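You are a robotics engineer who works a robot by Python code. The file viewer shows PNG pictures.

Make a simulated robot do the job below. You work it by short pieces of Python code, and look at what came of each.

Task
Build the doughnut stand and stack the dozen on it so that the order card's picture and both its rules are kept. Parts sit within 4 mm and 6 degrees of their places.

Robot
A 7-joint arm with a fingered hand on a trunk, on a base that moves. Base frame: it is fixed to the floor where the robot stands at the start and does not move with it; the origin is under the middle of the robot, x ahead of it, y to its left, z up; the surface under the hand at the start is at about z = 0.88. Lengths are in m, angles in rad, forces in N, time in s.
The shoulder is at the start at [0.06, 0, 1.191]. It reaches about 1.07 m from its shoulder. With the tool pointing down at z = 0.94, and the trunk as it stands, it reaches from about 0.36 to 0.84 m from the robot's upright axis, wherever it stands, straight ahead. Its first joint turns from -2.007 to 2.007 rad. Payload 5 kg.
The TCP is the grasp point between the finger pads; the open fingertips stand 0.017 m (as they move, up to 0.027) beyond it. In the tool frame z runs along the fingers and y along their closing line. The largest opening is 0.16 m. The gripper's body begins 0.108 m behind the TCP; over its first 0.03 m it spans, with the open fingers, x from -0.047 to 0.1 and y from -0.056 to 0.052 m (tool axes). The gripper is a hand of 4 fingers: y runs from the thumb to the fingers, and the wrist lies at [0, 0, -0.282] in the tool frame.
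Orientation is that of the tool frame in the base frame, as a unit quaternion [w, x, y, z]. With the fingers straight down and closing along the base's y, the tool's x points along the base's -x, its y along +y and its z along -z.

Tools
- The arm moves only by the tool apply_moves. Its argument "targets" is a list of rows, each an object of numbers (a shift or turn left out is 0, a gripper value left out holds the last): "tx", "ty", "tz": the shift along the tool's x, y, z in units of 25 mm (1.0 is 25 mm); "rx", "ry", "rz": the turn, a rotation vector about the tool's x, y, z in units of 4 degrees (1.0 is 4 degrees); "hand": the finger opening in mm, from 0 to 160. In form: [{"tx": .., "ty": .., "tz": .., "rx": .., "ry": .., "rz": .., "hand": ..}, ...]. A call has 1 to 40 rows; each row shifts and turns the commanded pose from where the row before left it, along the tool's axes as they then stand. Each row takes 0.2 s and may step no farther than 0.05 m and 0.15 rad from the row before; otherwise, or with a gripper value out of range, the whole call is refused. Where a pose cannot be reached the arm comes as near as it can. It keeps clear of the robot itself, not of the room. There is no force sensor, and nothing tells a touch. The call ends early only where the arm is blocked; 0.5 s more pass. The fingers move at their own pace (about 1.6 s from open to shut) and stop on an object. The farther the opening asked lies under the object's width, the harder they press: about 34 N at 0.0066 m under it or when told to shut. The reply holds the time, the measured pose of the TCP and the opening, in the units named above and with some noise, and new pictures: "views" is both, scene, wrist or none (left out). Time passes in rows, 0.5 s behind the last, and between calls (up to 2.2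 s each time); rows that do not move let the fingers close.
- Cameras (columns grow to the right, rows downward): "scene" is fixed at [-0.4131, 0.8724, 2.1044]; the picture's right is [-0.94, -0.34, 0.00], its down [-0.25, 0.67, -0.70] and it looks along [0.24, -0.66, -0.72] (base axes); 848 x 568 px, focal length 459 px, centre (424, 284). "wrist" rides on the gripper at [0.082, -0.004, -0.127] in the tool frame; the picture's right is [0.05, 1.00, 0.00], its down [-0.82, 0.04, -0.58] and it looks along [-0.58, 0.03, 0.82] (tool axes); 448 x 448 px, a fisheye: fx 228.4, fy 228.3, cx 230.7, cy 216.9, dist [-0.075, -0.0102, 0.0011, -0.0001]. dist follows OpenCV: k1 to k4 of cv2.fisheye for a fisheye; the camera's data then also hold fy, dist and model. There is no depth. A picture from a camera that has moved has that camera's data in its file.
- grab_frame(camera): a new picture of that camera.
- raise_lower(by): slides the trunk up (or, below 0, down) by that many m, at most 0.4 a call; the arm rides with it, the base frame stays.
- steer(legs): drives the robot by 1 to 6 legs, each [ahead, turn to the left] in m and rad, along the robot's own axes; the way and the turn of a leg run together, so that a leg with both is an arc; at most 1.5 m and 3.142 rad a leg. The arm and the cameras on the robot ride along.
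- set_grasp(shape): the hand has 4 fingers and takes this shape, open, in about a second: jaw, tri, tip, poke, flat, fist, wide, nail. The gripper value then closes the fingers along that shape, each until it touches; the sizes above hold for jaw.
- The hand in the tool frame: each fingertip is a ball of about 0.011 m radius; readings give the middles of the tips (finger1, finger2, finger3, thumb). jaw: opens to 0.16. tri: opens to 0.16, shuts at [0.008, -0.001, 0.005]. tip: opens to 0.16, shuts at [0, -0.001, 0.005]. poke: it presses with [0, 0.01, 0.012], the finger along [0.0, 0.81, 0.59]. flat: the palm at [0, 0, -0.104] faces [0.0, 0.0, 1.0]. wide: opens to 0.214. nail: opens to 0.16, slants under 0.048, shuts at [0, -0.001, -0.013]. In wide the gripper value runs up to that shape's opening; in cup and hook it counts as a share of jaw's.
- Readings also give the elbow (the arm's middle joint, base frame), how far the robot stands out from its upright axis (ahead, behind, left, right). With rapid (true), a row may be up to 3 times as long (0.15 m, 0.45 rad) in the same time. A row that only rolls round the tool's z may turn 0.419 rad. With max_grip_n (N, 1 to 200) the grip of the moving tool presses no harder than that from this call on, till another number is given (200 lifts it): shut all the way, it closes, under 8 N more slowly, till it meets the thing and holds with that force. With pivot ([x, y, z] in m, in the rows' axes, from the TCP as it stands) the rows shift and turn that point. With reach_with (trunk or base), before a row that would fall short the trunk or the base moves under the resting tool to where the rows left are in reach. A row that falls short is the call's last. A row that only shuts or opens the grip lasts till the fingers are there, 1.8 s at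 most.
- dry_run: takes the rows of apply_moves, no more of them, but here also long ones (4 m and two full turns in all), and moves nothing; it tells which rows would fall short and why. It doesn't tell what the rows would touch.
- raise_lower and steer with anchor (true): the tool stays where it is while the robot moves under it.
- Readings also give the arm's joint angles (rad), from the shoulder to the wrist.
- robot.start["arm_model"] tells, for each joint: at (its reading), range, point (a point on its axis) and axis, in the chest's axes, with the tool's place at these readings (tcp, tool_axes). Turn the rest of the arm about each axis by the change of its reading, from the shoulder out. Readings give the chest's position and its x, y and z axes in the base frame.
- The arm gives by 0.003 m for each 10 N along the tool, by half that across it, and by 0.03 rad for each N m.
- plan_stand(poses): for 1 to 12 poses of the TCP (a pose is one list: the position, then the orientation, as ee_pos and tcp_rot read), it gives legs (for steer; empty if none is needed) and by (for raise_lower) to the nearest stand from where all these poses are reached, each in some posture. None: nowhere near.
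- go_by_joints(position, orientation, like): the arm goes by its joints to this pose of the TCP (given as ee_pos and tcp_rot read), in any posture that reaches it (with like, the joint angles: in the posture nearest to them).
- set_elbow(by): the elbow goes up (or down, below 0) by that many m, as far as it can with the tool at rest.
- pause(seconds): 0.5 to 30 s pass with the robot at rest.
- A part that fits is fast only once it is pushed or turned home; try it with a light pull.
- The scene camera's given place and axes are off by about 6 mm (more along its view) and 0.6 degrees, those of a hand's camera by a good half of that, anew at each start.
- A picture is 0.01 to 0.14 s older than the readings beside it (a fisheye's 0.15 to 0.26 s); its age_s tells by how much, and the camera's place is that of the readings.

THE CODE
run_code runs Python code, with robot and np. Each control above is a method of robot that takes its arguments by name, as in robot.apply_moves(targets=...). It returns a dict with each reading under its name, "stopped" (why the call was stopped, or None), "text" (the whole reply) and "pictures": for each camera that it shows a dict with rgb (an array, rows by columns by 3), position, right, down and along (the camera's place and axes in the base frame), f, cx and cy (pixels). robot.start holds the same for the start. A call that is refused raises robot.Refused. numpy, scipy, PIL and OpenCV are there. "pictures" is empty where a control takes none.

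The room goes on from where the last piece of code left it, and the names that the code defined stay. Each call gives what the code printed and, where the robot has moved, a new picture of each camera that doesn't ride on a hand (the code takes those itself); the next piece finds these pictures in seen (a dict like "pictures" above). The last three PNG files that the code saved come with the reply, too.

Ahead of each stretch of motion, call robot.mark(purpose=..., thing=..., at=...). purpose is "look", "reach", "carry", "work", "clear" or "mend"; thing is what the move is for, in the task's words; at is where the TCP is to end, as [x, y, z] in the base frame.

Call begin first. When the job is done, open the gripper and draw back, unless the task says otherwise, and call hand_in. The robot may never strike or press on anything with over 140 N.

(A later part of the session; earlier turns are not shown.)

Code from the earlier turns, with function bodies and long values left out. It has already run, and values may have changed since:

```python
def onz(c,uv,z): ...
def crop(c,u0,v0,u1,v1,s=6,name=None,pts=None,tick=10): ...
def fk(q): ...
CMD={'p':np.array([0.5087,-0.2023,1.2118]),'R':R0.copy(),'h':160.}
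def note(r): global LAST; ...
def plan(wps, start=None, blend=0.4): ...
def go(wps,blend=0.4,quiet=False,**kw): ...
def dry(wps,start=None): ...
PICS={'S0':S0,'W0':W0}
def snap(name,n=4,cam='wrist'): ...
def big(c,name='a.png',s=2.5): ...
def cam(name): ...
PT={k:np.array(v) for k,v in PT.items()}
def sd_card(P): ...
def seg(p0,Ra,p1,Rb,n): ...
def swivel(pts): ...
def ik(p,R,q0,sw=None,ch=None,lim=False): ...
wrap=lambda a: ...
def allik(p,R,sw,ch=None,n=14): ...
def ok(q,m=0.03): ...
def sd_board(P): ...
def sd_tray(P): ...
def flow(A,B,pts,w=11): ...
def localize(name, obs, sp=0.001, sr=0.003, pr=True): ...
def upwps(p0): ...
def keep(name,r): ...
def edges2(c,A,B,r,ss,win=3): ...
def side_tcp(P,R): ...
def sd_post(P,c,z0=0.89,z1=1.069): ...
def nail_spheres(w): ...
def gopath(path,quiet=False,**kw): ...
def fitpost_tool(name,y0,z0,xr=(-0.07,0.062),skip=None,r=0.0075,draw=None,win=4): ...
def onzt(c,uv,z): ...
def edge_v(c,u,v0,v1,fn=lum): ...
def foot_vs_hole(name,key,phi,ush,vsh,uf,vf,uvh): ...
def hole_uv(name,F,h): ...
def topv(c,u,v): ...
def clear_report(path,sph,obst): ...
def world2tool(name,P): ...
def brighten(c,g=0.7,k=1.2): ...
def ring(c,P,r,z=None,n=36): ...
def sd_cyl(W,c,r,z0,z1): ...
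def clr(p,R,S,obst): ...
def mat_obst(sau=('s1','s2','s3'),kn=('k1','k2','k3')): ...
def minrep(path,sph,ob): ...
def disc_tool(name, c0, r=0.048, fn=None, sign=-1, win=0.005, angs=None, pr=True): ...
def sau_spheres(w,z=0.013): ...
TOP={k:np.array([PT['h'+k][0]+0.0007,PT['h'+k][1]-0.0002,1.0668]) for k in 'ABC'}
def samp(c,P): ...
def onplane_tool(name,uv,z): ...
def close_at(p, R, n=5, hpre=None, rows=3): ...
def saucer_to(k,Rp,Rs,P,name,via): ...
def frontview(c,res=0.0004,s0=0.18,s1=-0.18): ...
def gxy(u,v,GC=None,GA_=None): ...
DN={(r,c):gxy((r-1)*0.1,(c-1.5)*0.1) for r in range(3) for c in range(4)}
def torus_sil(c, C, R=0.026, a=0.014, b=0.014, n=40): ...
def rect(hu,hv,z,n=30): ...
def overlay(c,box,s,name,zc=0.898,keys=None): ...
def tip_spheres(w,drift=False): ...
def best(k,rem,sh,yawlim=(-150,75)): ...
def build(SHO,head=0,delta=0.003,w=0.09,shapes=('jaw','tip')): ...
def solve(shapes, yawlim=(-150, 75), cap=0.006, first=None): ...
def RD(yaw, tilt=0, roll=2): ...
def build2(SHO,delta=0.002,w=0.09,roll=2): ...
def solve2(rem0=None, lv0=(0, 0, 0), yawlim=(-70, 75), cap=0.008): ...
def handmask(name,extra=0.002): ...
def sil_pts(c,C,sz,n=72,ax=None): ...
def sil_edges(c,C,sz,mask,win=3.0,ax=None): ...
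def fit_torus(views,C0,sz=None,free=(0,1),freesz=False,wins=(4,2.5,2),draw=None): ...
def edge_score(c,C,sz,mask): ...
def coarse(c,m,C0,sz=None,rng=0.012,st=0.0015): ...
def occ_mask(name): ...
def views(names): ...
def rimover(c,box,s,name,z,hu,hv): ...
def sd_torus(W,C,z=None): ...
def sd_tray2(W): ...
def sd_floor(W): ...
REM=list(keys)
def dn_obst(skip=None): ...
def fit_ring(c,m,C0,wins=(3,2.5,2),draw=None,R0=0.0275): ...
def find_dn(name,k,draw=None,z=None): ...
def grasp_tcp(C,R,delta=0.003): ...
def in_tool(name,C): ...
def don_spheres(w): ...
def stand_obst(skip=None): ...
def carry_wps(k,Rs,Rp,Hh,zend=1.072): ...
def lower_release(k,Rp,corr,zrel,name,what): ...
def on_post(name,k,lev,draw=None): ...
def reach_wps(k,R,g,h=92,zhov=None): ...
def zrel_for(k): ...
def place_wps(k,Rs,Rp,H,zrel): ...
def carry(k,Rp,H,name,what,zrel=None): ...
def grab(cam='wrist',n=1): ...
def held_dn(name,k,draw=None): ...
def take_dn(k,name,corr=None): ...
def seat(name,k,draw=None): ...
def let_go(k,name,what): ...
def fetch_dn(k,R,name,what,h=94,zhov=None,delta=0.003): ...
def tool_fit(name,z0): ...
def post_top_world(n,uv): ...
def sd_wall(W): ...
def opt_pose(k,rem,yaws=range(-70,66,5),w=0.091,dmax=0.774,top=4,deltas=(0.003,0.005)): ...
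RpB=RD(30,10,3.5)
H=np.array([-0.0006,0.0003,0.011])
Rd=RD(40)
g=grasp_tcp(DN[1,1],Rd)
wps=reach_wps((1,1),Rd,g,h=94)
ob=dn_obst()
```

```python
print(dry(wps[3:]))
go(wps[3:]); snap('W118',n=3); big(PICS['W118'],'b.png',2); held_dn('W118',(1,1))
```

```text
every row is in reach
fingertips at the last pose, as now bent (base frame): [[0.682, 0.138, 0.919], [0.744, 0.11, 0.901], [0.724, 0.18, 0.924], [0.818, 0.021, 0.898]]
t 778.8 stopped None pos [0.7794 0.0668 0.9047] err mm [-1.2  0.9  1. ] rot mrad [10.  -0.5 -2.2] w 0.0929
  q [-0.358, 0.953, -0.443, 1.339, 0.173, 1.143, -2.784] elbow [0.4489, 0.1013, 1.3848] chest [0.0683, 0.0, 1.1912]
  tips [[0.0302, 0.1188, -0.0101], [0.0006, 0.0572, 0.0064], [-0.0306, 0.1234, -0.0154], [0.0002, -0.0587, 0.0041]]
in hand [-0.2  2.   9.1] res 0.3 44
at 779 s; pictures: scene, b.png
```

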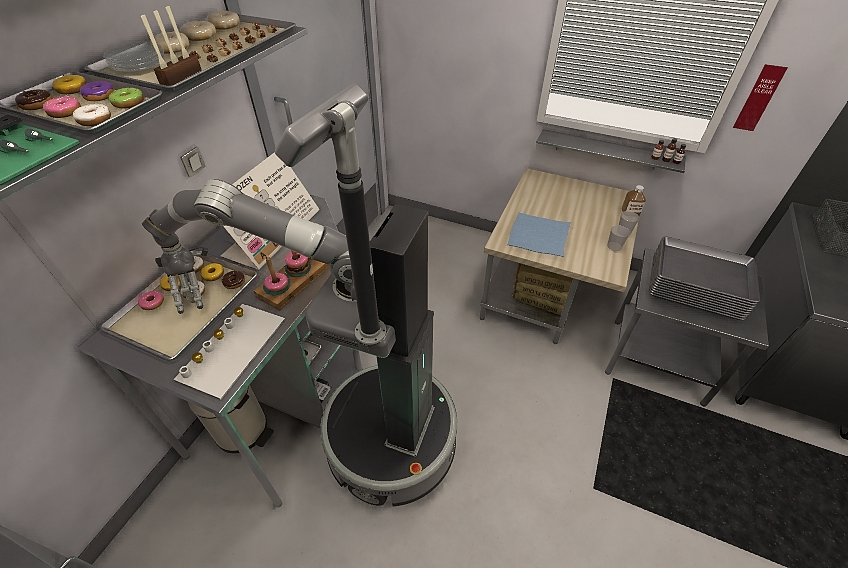

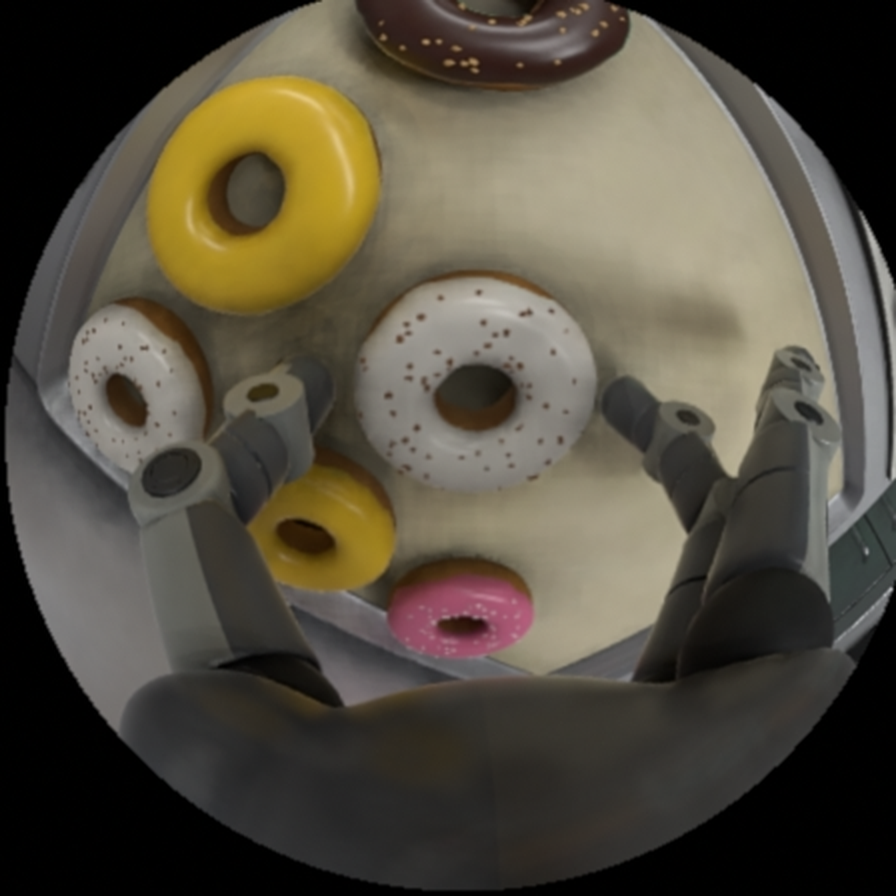

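```python
H=take_dn((1,1),'W119')
for kk in [(1,0),(2,0),(2,1),(2,2)]: find_dn('W119',kk)
RpB=RD(28)
wps=place_wps('B',CMD['R'],RpB,H,0.995+H[2]+0.002)
import io,contextlib
def dry_ok(wps):
    buf=io.StringIO()
    with contextlib.redirect_stdout(buf): t=dry(wps)
    t=(t or '')+buf.getvalue(); print(t[:400]); return 'every row is in reach' in t
if dry_ok(wps): carry('B',RpB,H,'W120','white doughnut to post B',zrel=0.995+H[2]+0.002)
```

```text
t 781.1 stopped None pos [0.7795 0.0667 0.9047] err mm [-1.1  0.8  1. ] rot mrad [10.  -0.5 -2.2] w 0.0731
  q [-0.358, 0.953, -0.443, 1.339, 0.173, 1.143, -2.784] elbow [0.4489, 0.1013, 1.3848] chest [0.0683, 0.0001, 1.1912]
  tips [[0.0305, 0.1032, 0.0], [0.0004, 0.0454, 0.0059], [-0.0297, 0.1012, 0.0005], [-0.001, -0.0497, 0.0036]]
in hand [-0.3 -0.7  9. ] res 0.38 34
doughnut (1, 0) [ 0.7705 -0.0342  0.8957] vs map mm [-2.  -0.7] R 0.0278 res 0.25 72
doughnut (2, 0) [ 0.871  -0.0402  0.8957] vs map mm [-0.   2.3] R 0.0291 res 0.26 51
doughnut (2, 1) [0.8782 0.0598 0.8957] vs map mm [-0.8 -0.7] R 0.0291 res 0.48 31
doughnut (2, 2) [0.8844 0.1621 0.8957] vs map mm [-2.4  1.4] R 0.0286 res 0.26 72
every row is in reach
fingertips at the last pose, as now bent (base frame): [[0.38, -0.063, 1.01], [0.433, -0.099, 1.002], [0.434, -0.037, 1.009], [0.478, -0.184, 1.0]]
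25 rows; {'pB': (3, 18), 'd21': (18, 0), 'd10': (19, 0), 'pA': (21, 21), 'stC': (22, 23), 'd20': (32, 0), 'stA': (45, 23)}
t 786.3 stopped None pos [ 0.4546 -0.1415  1.0045] err mm [-0.6 -1.1 -1.5] rot mrad [6.1 1.  2.2] w 0.0728
  q [-0.33, 0.178, -0.796, 2.342, 0.014, 0.834, -2.92] elbow [0.2263, 0.0044, 1.5687] chest [0.0683, -0.0001, 1.1917]
  tips [[0.0297, 0.1008, 0.0019], [0.0004, 0.0454, 0.0059], [-0.0303, 0.101, 0.0019], [-0.001, -0.0497, 0.0036]]
at 786 s; pictures: scene, a.png
```

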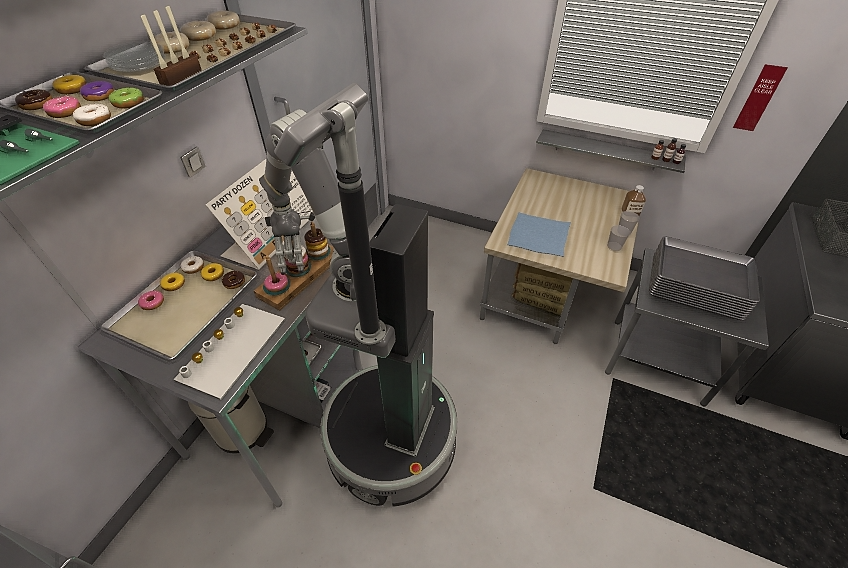

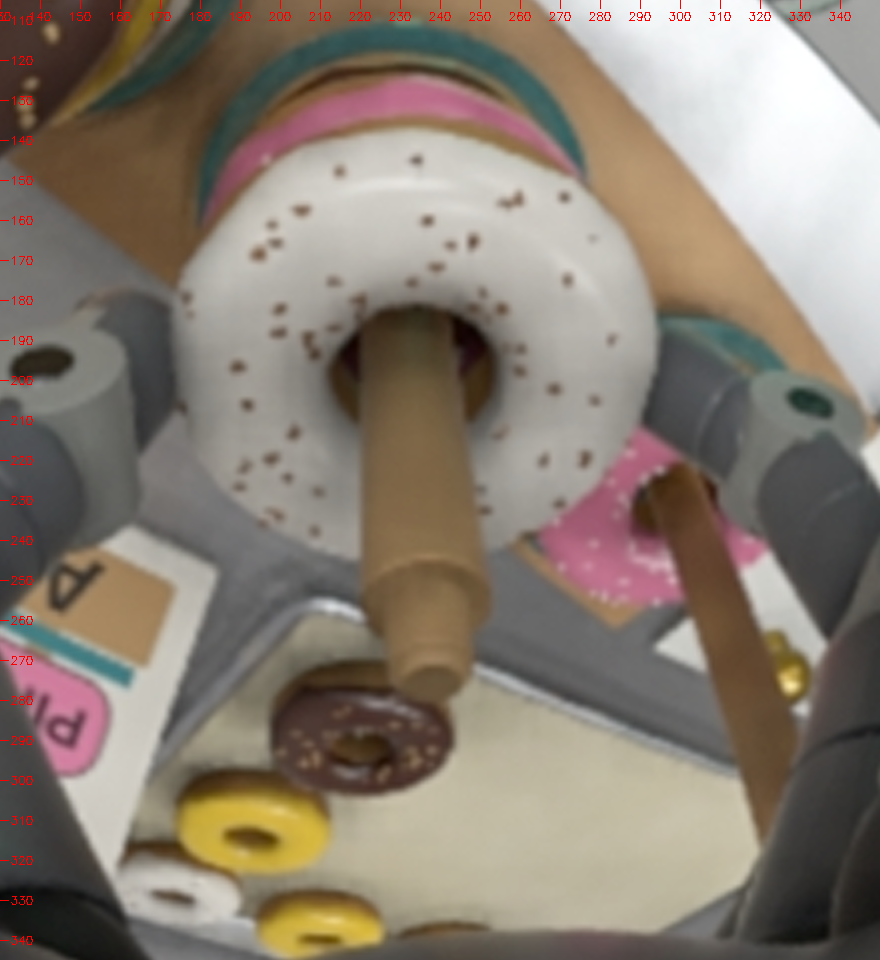

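```python
let_go('B','W121','white doughnut on post B')
DN[2,2]=np.array([0.8860,0.1613])
print(opt_pose((2,2),REM,range(10,46,5)))
Rd=RD(28,3,2); g=grasp_tcp(DN[2,2],Rd)
if dry_ok(reach_wps((2,2),Rd,g,h=92)): fetch_dn((2,2),Rd,'W122','pink doughnut',h=92)
```

```text
on post B level 3 z 0.9953 expected 0.9943 off axis mm [0.6 0.1] [0.6 0.6] res 0.47 56
[(9.2, 'floor', 30, 2, 0, 0.003), (7.7, 'floor', 30, 2, 2, 0.003), (7.7, 'floor', 30, 4, 2, 0.003), (7.7, 'floor', 30, 6, 2, 0.003)]
every row is in reach
fingertips at the last pose, as now bent (base frame): [[0.801, 0.255, 0.922], [0.86, 0.211, 0.9], [0.854, 0.284, 0.925], [0.914, 0.109, 0.899]]
22 rows; {'floor': (3, 20), 'stB': (3, 0), 'd22': (6, 20), 'd21': (7, 20), 'tray': (10, 20), 'wall': (15, 17), 'pA': (21, 0)}
t 792.5 stopped None pos [0.8865 0.1613 0.9043] err mm [0.6 0.3 0.6] rot mrad [ 5.3  1.7 -2.4] w 0.0926
  q [-0.33, 1.283, -0.45, 0.649, 0.089, 1.471, -2.45] elbow [0.4915, 0.1086, 1.2674] chest [0.068, 0.0013, 1.1925]
  tips [[0.0297, 0.1233, -0.0152], [0.0005, 0.0562, 0.0066], [-0.0298, 0.1235, -0.0153], [0.0001, -0.0594, 0.004]]
in hand [0.2 0.1 8.6] res 0.21 45
at 792 s; pictures: scene, c.png, b.png
```

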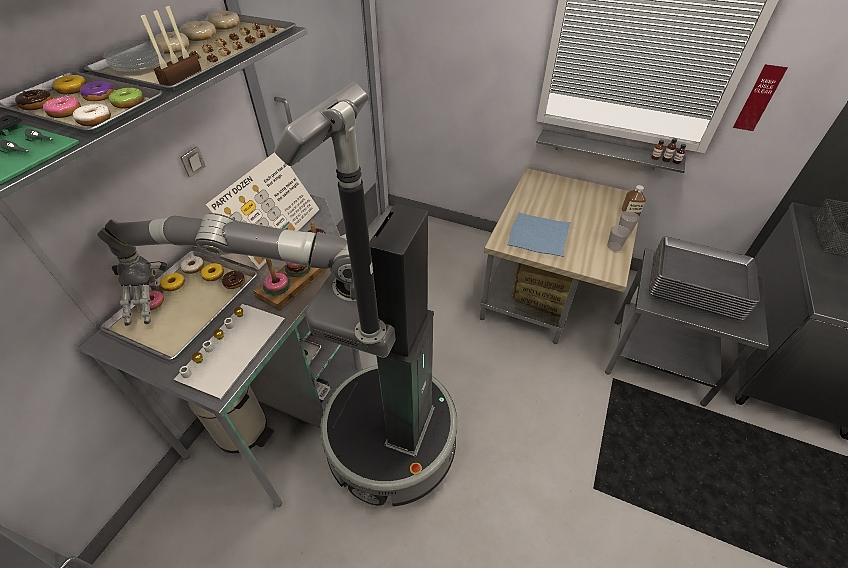

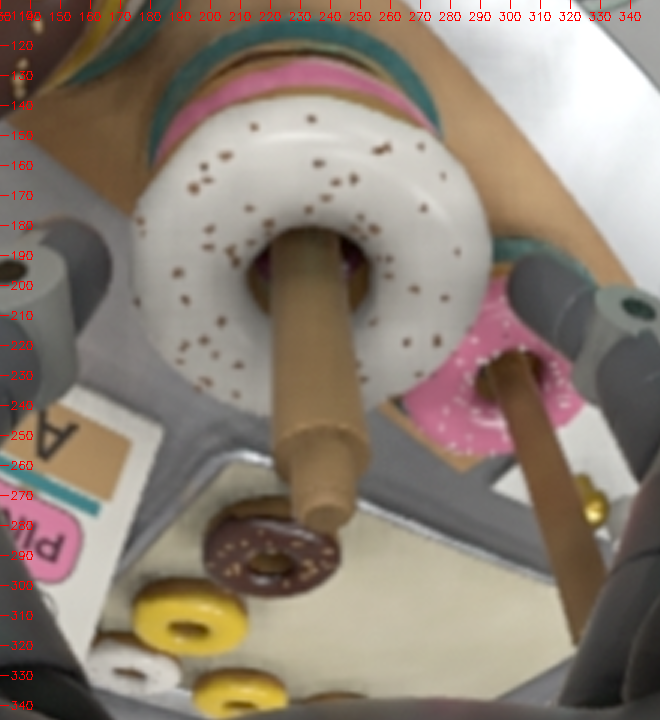

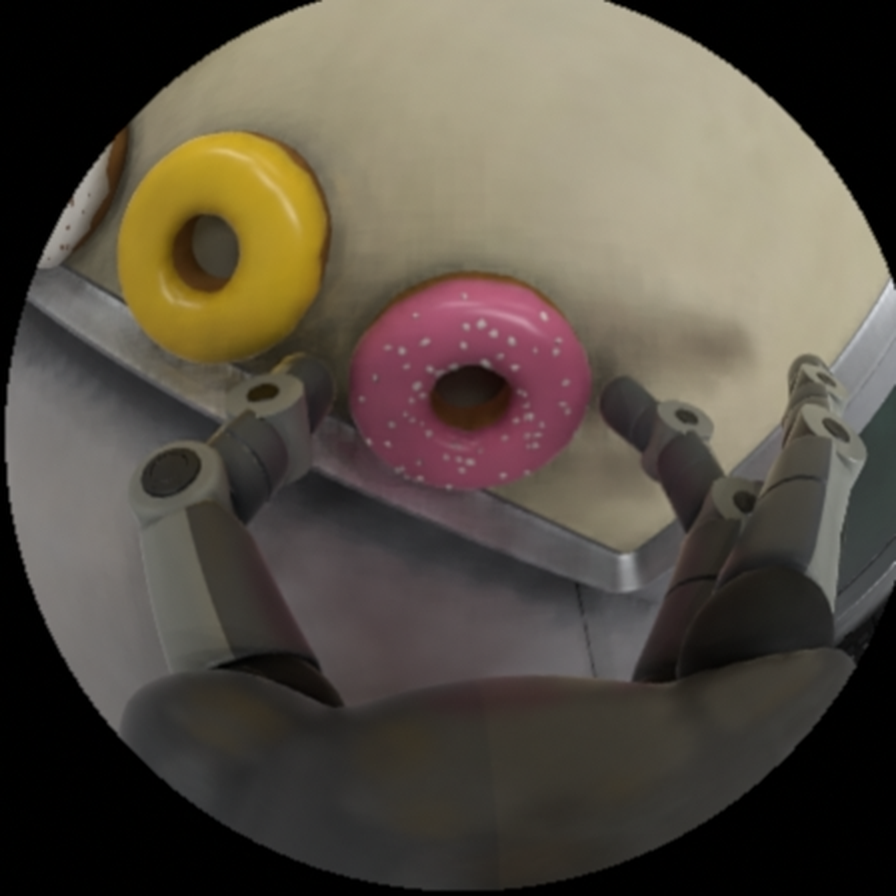

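```python
H=take_dn((2,2),'W123')
C=find_dn('W123',(2,1)); DN[2,1]=C[:2]
RpC=RD(21,3,2)
zr=1.023+H[2]+0.002
wps=place_wps('C',CMD['R'],RpC,H,zr)
if dry_ok(wps): carry('C',RpC,H,'W124','pink doughnut to post C',zrel=zr)
```

```text
t 794.5 stopped None pos [0.8864 0.1613 0.9043] err mm [0.5 0.3 0.6] rot mrad [ 5.3  1.7 -2.4] w 0.0733
  q [-0.33, 1.283, -0.45, 0.649, 0.089, 1.471, -2.45] elbow [0.4915, 0.1086, 1.2674] chest [0.0678, 0.0013, 1.1926]
  tips [[0.0296, 0.1032, 0.0006], [-0.0003, 0.0463, 0.006], [-0.0311, 0.1028, 0.0006], [-0.0001, -0.0498, 0.004]]
in hand [0.2 0.  8.6] res 0.24 32
doughnut (2, 1) [0.8789 0.0598 0.8957] vs map mm [-0.1 -0.7] R 0.0278 res 0.26 72
every row is in reach
fingertips at the last pose, as now bent (base frame): [[0.364, -0.163, 1.034], [0.413, -0.204, 1.028], [0.42, -0.142, 1.037], [0.447, -0.295, 1.027]]
29 rows; {'pC': (4, 23), 'd21': (12, 0), 'pB': (14, 26), 'tray': (14, 0), 'wall': (15, 0), 'stB': (18, 27), 'pA': (41, 14)}
t 802.9 stopped None pos [ 0.4278 -0.2476  1.034 ] err mm [-1.5  0.5  0.4] rot mrad [10.1  1.   0.9] w 0.0066
  q [1.649, 0.23, 0.983, 2.236, -0.417, 0.927, -2.74] elbow [0.1552, -0.1129, 1.5622] chest [0.0681, 0.0004, 1.1902]
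  tips [[0.0305, 0.1027, 0.0005], [0.0005, 0.0115, 0.0058], [-0.0303, 0.1033, 0.0003], [0.0001, -0.0157, 0.003]]
at 803 s; pictures: scene, a.png
```

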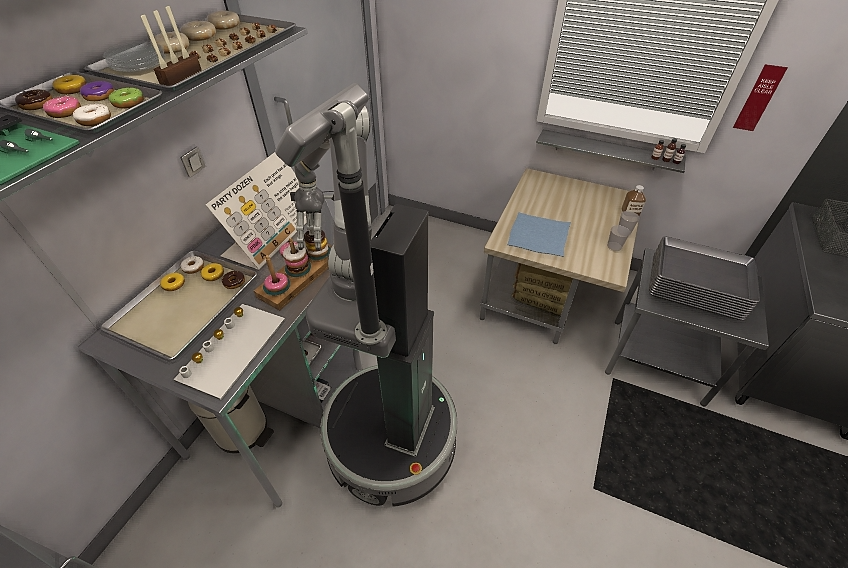

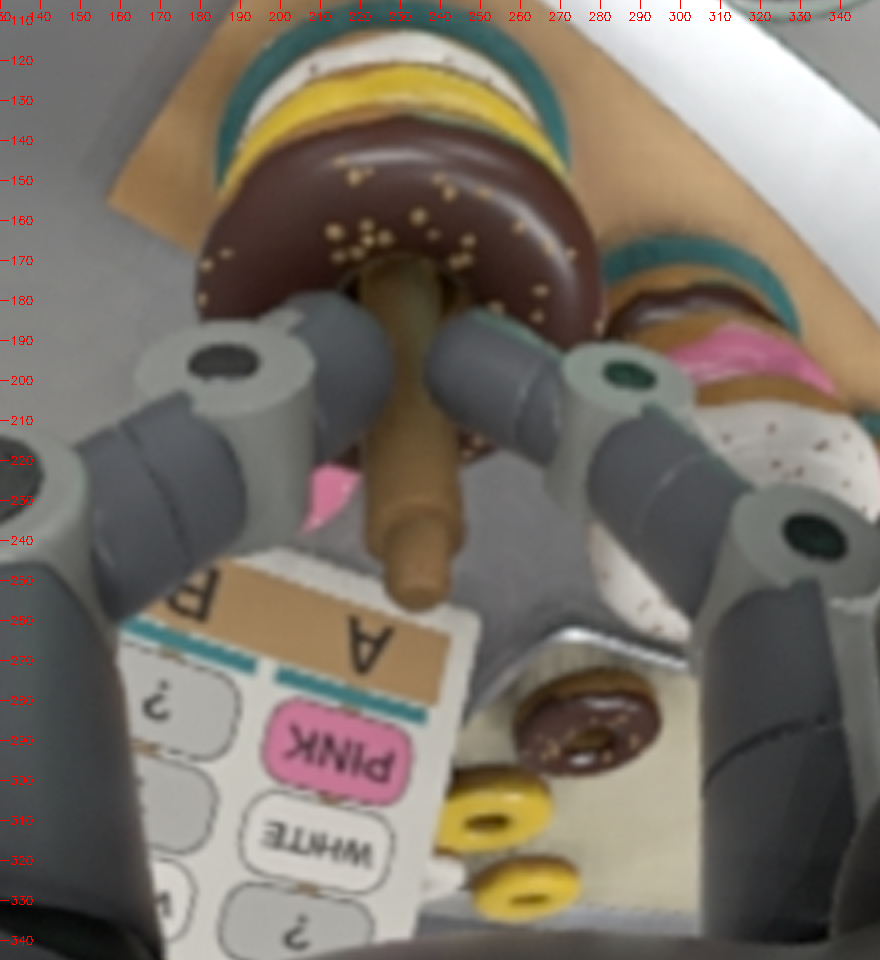

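```python
robot.mark(purpose='mend',thing='dropped pink doughnut',at=CMD['p'].tolist())
go([dict(p=CMD['p'],R=CMD['R'],h=92,t=0.2),dict(p=CMD['p'],R=CMD['R'],h=92,t=0.6)],blend=0.0)
snap('W125',n=4); big(PICS['W125'],'b.png',2.5)
snap('S125',n=8,cam='scene'); crop(PICS['S125'],190,150,370,320,s=6,name='a.png')
```

```text
t 805.1 stopped None pos [ 0.4298 -0.2499  1.0324] err mm [ 0.5 -1.8 -1.2] rot mrad [ 8.2  0.7 -1.1] w 0.0913
  q [1.642, 0.234, 0.981, 2.236, -0.422, 0.923, -2.731] elbow [0.1535, -0.1112, 1.5631] chest [0.0665, -0.0014, 1.1917]
  tips [[0.0298, 0.1224, -0.0122], [0.0001, 0.0556, 0.0065], [-0.0307, 0.1237, -0.0149], [0.0004, -0.0582, 0.0045]]
at 805 s; pictures: scene, b.png, a.png
```

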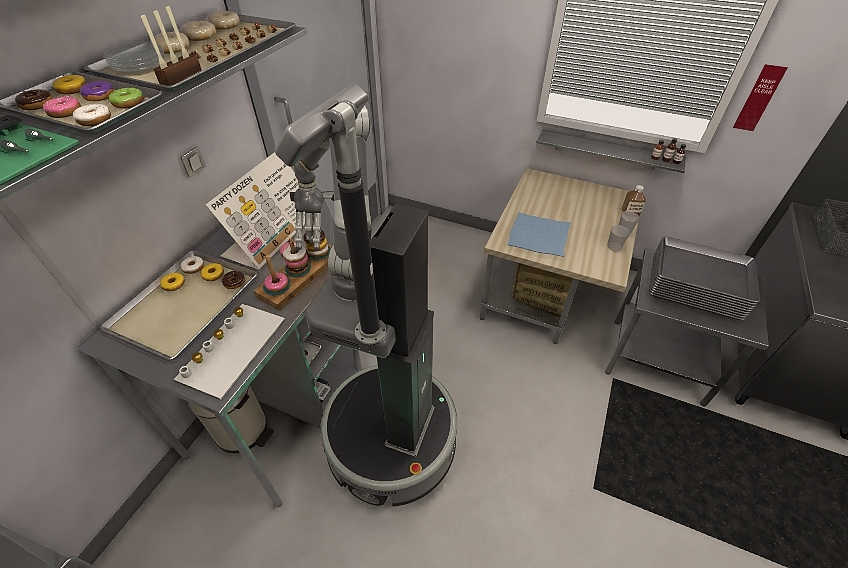

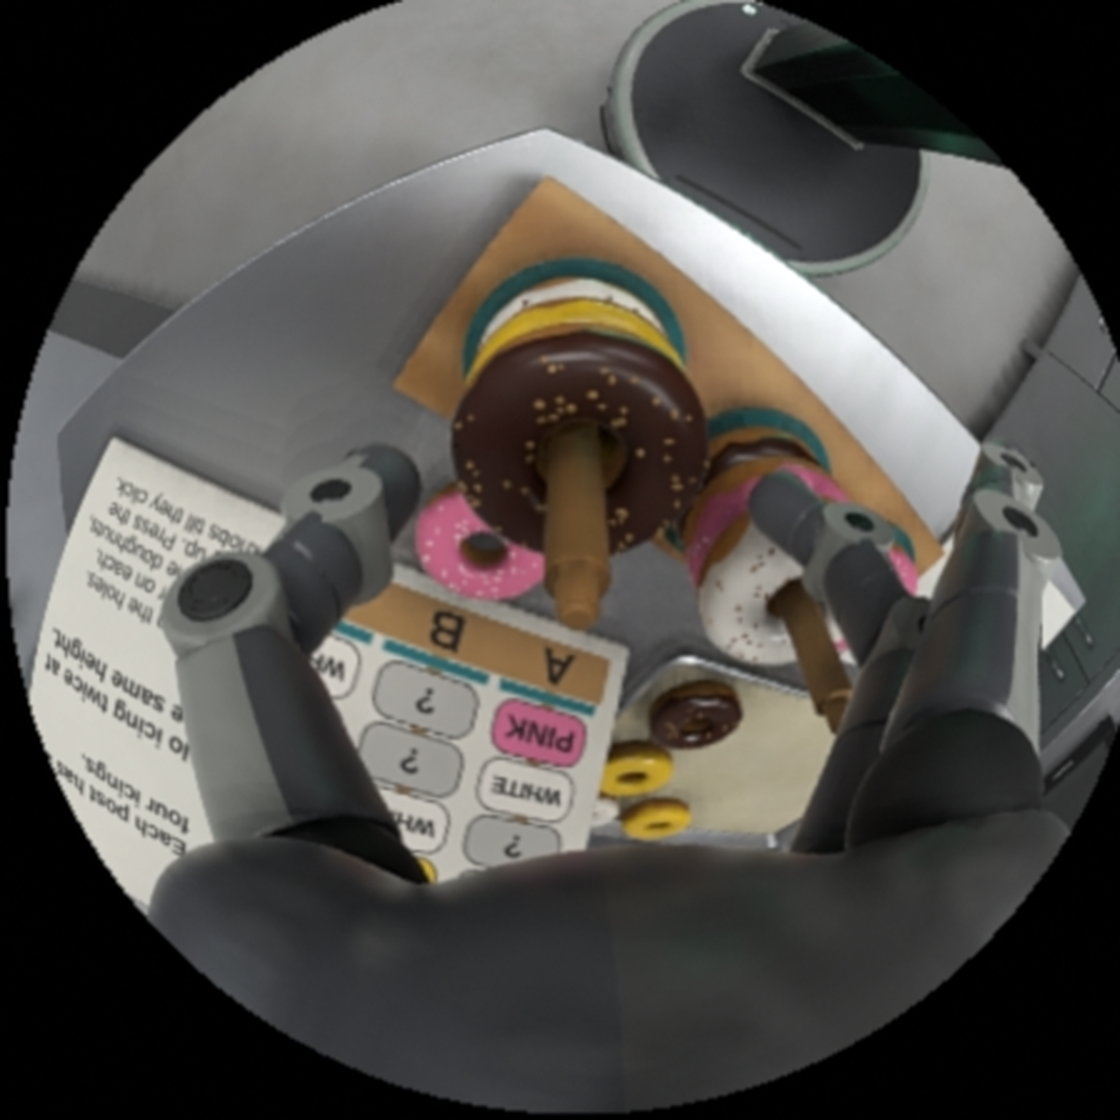

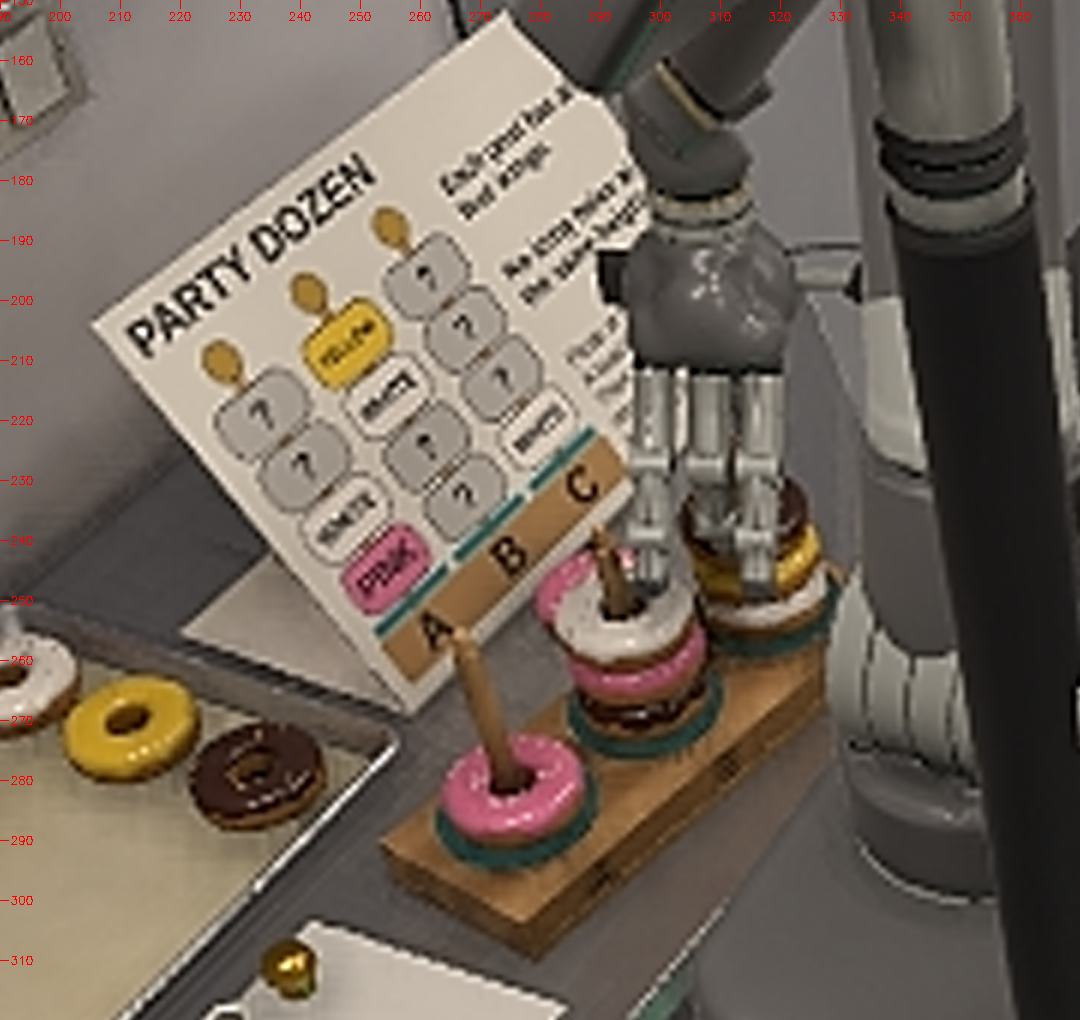

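```python
c=cam('W125'); m=handmask('W125')
yy,xx=np.mgrid[:448,:448]; m[np.hypot(xx-232,yy-178)<56]=1; m[:,218:]=1
C0=onz(c,(193.5,217),0.896); print(C0)
C,sz,e,n=fit_torus([(c,m)],[C0[0],C0[1],0.8945],sz=[0.0278,0.0135,0.0138],wins=(4,2.5,2),draw='a.png'); print(C,e,n)
DN['x']=C[:2]
# stand and card against the last scene picture before the mishap
A=PICS['S88']; B=PICS['S125']
pts=np.array([[254,290],[278,303],[279,309],[258,268],[206,204],[274,153],[246,245],[262,255],[242,304],[256,274]])
print(np.round(flow(A,B,pts,w=7),2))
cS=dict(cam('S0')); cS['rgb']=PICS['S125']['rgb']
crop(cS,200,0,320,70,s=8,name='b.png')
```

```text
[ 0.5607 -0.2468  0.896 ]
[ 0.5609 -0.2469  0.8945] 0.23004102983613817 34
[[ 0.32  0.14]
 [ 0.03 -0.06]
 [ 0.03 -0.11]
 [-0.01 -0.13]
 [ 0.01 -0.01]
 [-5.12  3.92]
 [-0.02 -0.02]
 [-0.    0.01]
 [-0.   -0.01]
 [-0.07  0.05]]
at 805 s; pictures: a.png, b.png
```

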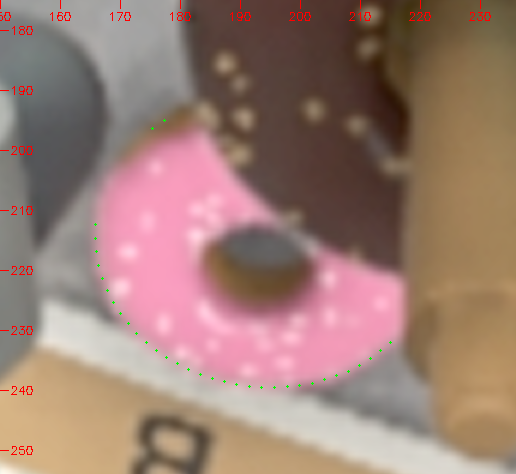

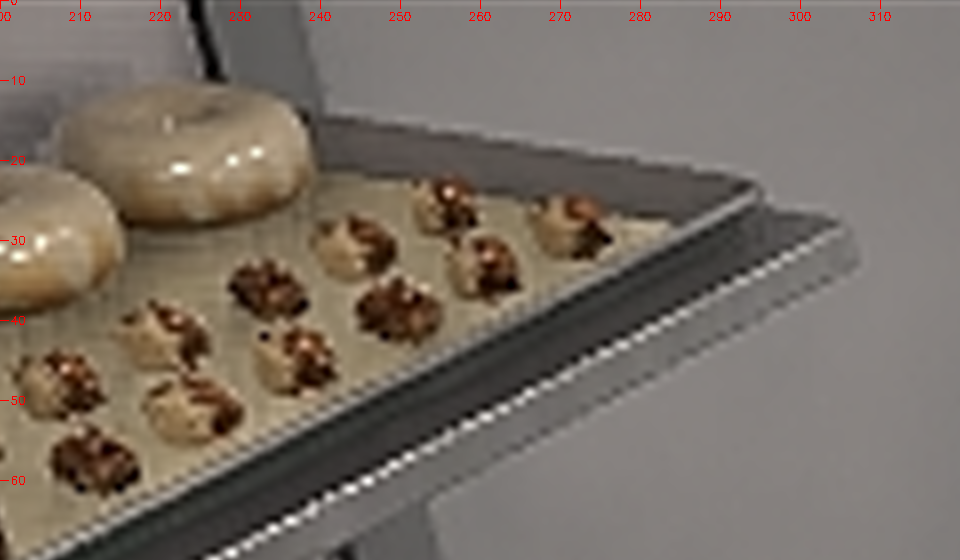

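```python
def pose_x():
    S,Sd=tip_spheres(0.092),tip_spheres(0.078,True)[-20:]
    ob={'board':sd_board,'card':sd_card,'table':lambda W:W[:,2]-0.881+0.012}
    for k in 'ABC': ob['p'+k]=(lambda W,k=k: sd_post(W,PT['h'+k][:2]))
    ob.update(stand_obst())
    out=[]
    for yaw in range(-40,21,4):
        for tilt in (0,-5,-10,-15,-20):
            for roll in (2,4):
                R=RD(yaw,tilt,roll); p=np.r_[DN['x'],0.8942+0.004]-0.005*R[:,2]
                a=clr(p,R,S,ob); a.update({kk+'*':v+0.003 for kk,v in clr(p,R,Sd,ob).items()})
                for dz in (0.03,0.06,0.1,0.14,0.18):
                    a.update({kk+'^%d'%(dz*100):v for kk,v in clr(p+[0,0,dz],R,S,ob).items()})
                s=sorted(a,key=a.get)[:3]; out.append((round(a[s[0]]*1000,1),yaw,tilt,roll,[(k,round(a[k]*1000)) for k in s]))
    out.sort(key=lambda t:-t[0]); return out
for o in pose_x()[:14]: print(o)
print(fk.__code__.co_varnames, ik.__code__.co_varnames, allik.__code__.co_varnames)
print(fk(np.array(LAST['joint angles'])))
```

```text
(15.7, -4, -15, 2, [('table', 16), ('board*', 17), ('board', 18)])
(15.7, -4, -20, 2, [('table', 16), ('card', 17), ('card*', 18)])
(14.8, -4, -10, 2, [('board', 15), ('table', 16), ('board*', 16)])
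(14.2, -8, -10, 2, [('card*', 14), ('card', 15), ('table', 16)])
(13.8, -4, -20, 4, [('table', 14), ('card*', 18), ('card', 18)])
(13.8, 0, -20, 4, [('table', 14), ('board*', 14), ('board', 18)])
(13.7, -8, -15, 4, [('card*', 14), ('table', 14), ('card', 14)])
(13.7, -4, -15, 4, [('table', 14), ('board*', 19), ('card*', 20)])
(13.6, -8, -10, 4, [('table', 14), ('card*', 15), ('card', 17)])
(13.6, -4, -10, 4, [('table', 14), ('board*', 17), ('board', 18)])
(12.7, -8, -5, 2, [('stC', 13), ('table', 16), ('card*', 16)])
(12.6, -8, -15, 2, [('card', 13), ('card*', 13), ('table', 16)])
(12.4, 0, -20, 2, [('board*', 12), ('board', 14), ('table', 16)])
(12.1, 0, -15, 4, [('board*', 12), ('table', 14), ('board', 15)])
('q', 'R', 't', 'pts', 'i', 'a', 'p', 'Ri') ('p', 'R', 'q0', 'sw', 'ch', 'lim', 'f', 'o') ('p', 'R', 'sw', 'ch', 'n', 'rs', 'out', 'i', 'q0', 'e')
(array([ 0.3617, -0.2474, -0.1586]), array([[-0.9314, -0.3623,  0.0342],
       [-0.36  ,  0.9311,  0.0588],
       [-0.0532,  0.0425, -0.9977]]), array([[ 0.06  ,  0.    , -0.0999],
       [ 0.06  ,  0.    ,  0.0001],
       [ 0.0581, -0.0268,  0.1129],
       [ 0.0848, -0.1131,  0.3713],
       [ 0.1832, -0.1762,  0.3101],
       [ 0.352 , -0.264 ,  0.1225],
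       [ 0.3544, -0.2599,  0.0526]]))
at 805 s; pictures: none, as the robot has not moved
```

```python
Rx=RD(-4,-13,2)
gx=np.r_[DN['x'],0.8942+0.004]-0.005*Rx[:,2]
pc=CMD['p'].copy(); Rs=CMD['R']
wps=[dict(p=np.r_[pc[:2],1.095],R=Rs,h=92,v=0.12),
     dict(p=np.array([0.49,-0.248,1.108]),R=RD(12,-4,2),h=94,v=0.12),
     dict(p=np.r_[gx[:2],1.095],R=Rx,h=94,v=0.12),
     dict(p=np.r_[gx[:2],0.94],R=Rx,h=94,v=0.14),dict(p=np.r_[gx[:2],0.94],R=Rx,h=94,t=0.4)]
ob=dn_obst(); ob.update(stand_obst())
minrep(plan(wps),tip_spheres,ob)
robot.mark(purpose='mend',thing='dropped pink doughnut',at=gx.tolist())
if dry_ok(wps):
    go(wps); snap('W126',n=4); big(PICS['W126'],'b.png',2)
    C=find_dn('W126','x',draw='a.png',z=0.8942)
```

```text
18 rows; {'stC': (17, 0), 'pB': (18, 0), 'stB': (27, 0), 'pC': (39, 0), 'floor': (39, 15), 'card': (40, 15), 'board': (44, 15)}
every row is in reach
fingertips at the last pose, as now bent (base frame): [[0.545, -0.124, 0.962], [0.565, -0.191, 0.935], [0.604, -0.126, 0.952], [0.557, -0.305, 0.933]]
t 808.8 stopped None pos [ 0.5621 -0.2473  0.9386] err mm [ 0.1 -0.1 -1.4] rot mrad [ 5.1  0.8 -3.3] w 0.0933
  q [1.014, 0.789, 0.714, 1.742, -0.951, 1.288, -1.894] elbow [0.3046, -0.2381, 1.4417] chest [0.0665, -0.0014, 1.1913]
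  tips [[0.0298, 0.1224, -0.0122], [-0.0004, 0.0572, 0.0063], [-0.0295, 0.1251, -0.0146], [0.0001, -0.0584, 0.0034]]
doughnut x [ 0.5605 -0.2453  0.8942] vs map mm [-0.5  1.7] R 0.028 res 0.25 72
at 809 s; pictures: scene, b.png, a.png
```

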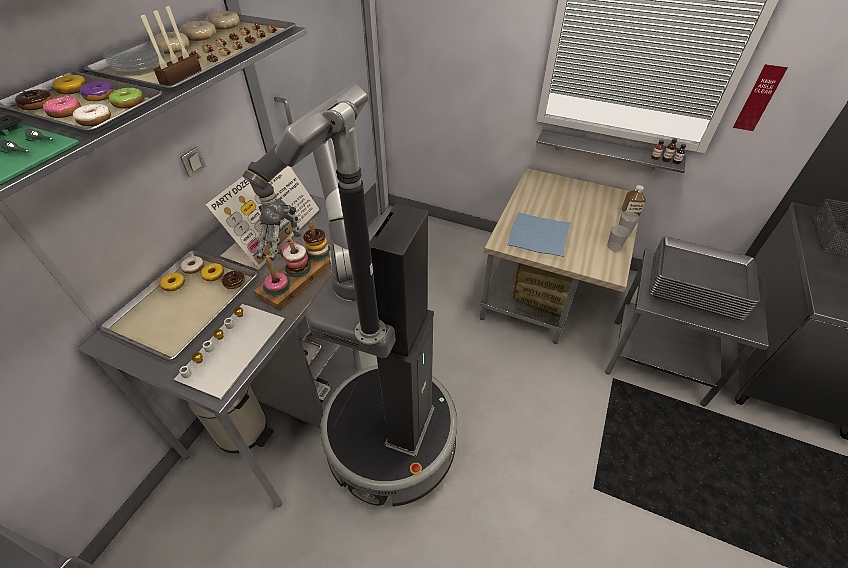

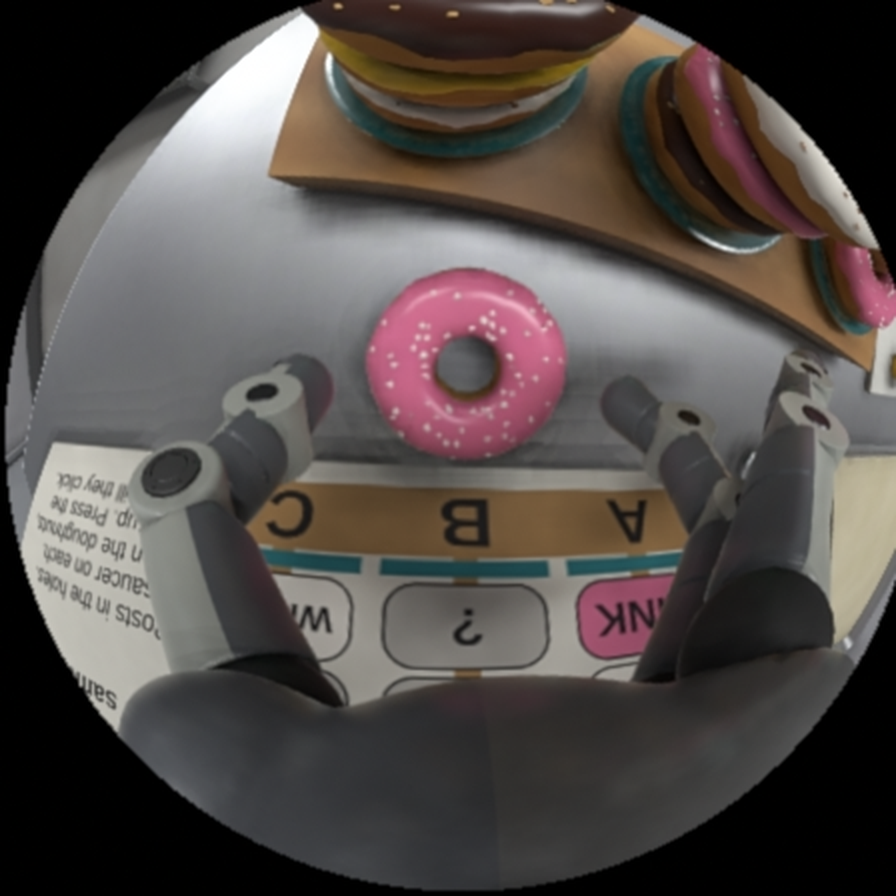

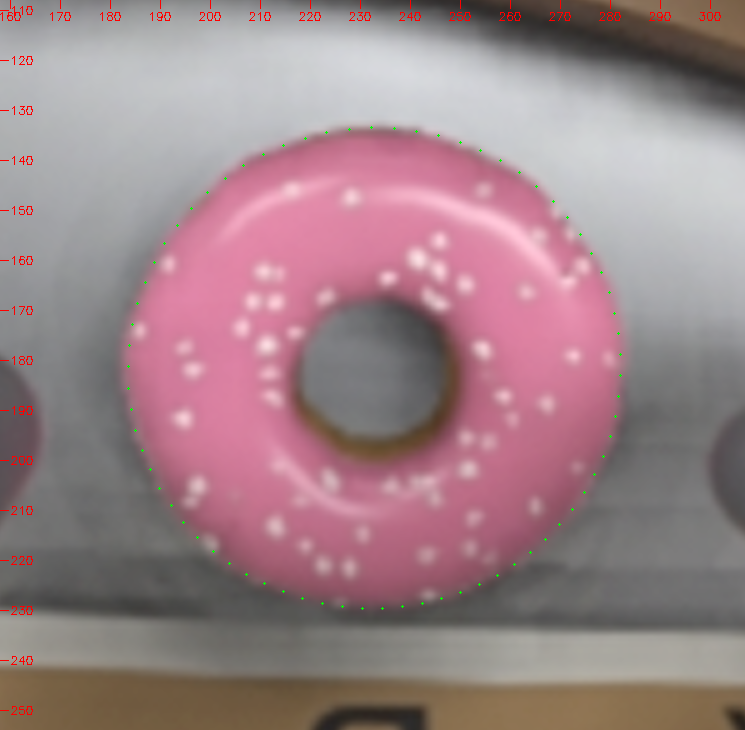

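```python
DN['x']=np.array([0.5605,-0.2455])
gx=np.r_[DN['x'],0.8942+0.003]-0.005*Rx[:,2]
go([dict(p=gx+[0,0,0.02],R=Rx,h=92,v=0.06),dict(p=gx,R=Rx,h=92,v=0.05),dict(p=gx,R=Rx,h=92,t=0.3)])
snap('W127',n=3); big(PICS['W127'],'b.png',2)
C=find_dn('W127','x',z=0.8942); print(world2tool('W127',C))
```

```text
t 810.4 stopped None pos [ 0.5628 -0.2451  0.9014] err mm [ 1.2  0.7 -0.7] rot mrad [ 3.1 -1.1 -3.1] w 0.0934
  q [0.991, 0.845, 0.681, 1.749, -0.969, 1.215, -1.84] elbow [0.3178, -0.248, 1.4249] chest [0.0665, -0.0014, 1.1913]
  tips [[0.0298, 0.1224, -0.0122], [-0.0004, 0.0572, 0.0063], [-0.0295, 0.1251, -0.0146], [0.0001, -0.0584, 0.0034]]
doughnut x [ 0.563  -0.2443  0.8942] vs map mm [2.5 1.2] R 0.0281 res 0.25 64
[-0.0018  0.0006  0.007 ]
at 810 s; pictures: scene, b.png
```

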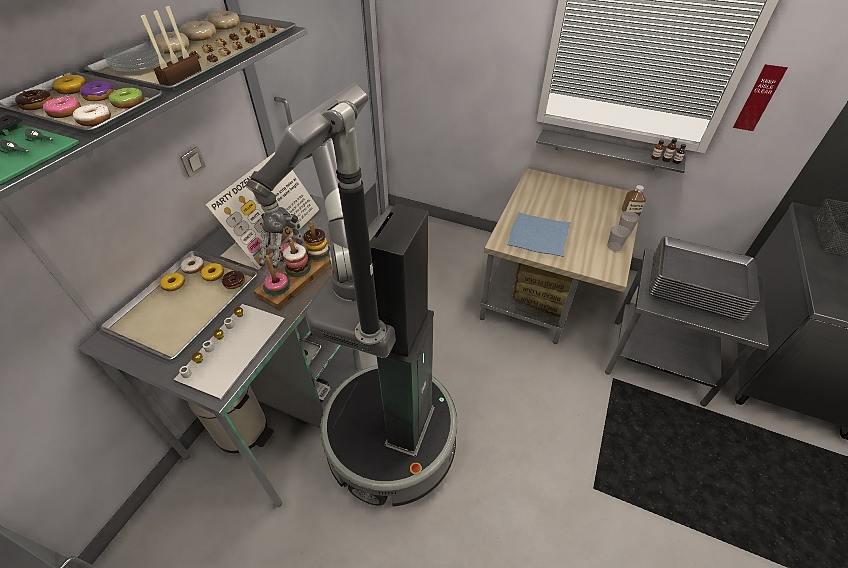

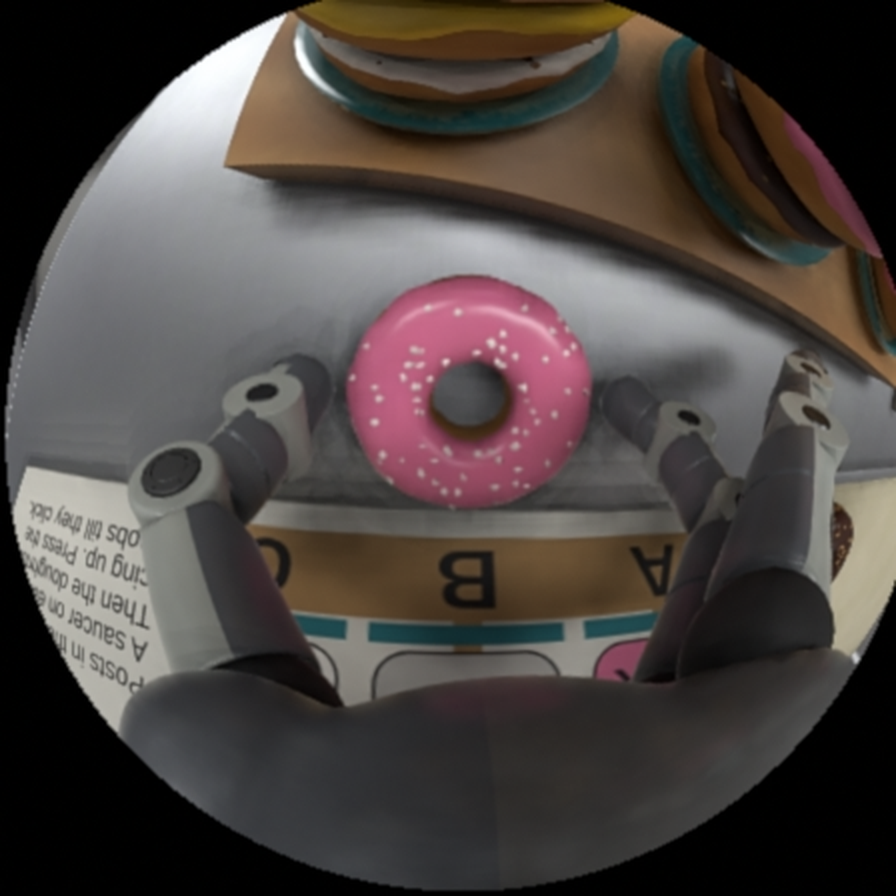

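```python
close_at(CMD['p']+Rx@np.array([-0.001,0.0003,0]),Rx,5,rows=4)
snap('W128',n=3); C=find_dn('W128','x',z=0.8942); H=world2tool('W128',C)+[0.0003,0,0]; print(H)
RpC=RD(21,-13,2)
pc=CMD['p'].copy()
ov=TOP['C']-RpC@H
wps=[dict(p=pc+[0,0,0.03],R=Rx,h=0,v=0.07),
     dict(p=np.r_[pc[:2],1.085],R=Rx,h=0,v=0.14),
     dict(p=np.array([0.52,-0.246,1.112]),R=RD(5,-13,2),h=0,v=0.11),
     dict(p=np.r_[ov[:2],1.11],R=RpC,h=0,v=0.10),
     dict(p=np.r_[ov[:2],1.098],R=RpC,h=0,v=0.04),dict(p=np.r_[ov[:2],1.098],R=RpC,h=0,t=0.3)]
ob=dn_obst(); ob.update(stand_obst()); ob.pop('floor')
minrep(plan(wps),don_spheres,ob)
robot.mark(purpose='carry',thing='pink doughnut to post C',at=[float(ov[0]),float(ov[1]),1.033])
if dry_ok(wps):
    go(wps); snap('W129',n=3); big(PICS['W129'],'b.png',2)
```

```text
t 812.8 stopped None pos [ 0.5617 -0.2463  0.9014] err mm [-0.9 -0.8 -0.5] rot mrad [ 3.4  0.8 -1.1] w 0.0773
  q [0.99, 0.845, 0.681, 1.747, -0.969, 1.216, -1.84] elbow [0.3177, -0.2473, 1.4227] chest [0.0665, -0.0014, 1.1913]
  tips [[0.0308, 0.1019, 0.0012], [-0.0002, 0.0478, 0.0059], [-0.0298, 0.1015, 0.0011], [-0.001, -0.0529, 0.0044]]
doughnut x [ 0.5606 -0.2471  0.8942] vs map mm [ 0.1 -1.6] R 0.028 res 0.24 57
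[-0.0003 -0.0012  0.0072]
20 rows; {'pC': (9, 18), 'card': (12, 0), 'board': (14, 0), 'pB': (24, 18), 'sauB': (28, 1), 'tray': (32, 0), 'stB': (33, 1)}
every row is in reach
fingertips at the last pose, as now bent (base frame): [[0.367, -0.162, 1.106], [0.412, -0.202, 1.093], [0.421, -0.141, 1.093], [0.448, -0.297, 1.091]]
t 817.1 stopped None pos [ 0.4297 -0.2465  1.0959] err mm [-0.5 -0.5 -2.1] rot mrad [ 5.7 -4.1 -3. ] w 0.0773
  q [1.442, 0.222, 0.956, 2.063, -0.737, 1.367, -2.627] elbow [0.1765, -0.1009, 1.5654] chest [0.0673, -0.0004, 1.1914]
  tips [[0.0302, 0.101, 0.0017], [-0.0002, 0.0478, 0.0059], [-0.0306, 0.1017, 0.0019], [-0.001, -0.0529, 0.0044]]
at 817 s; pictures: scene, b.png
```

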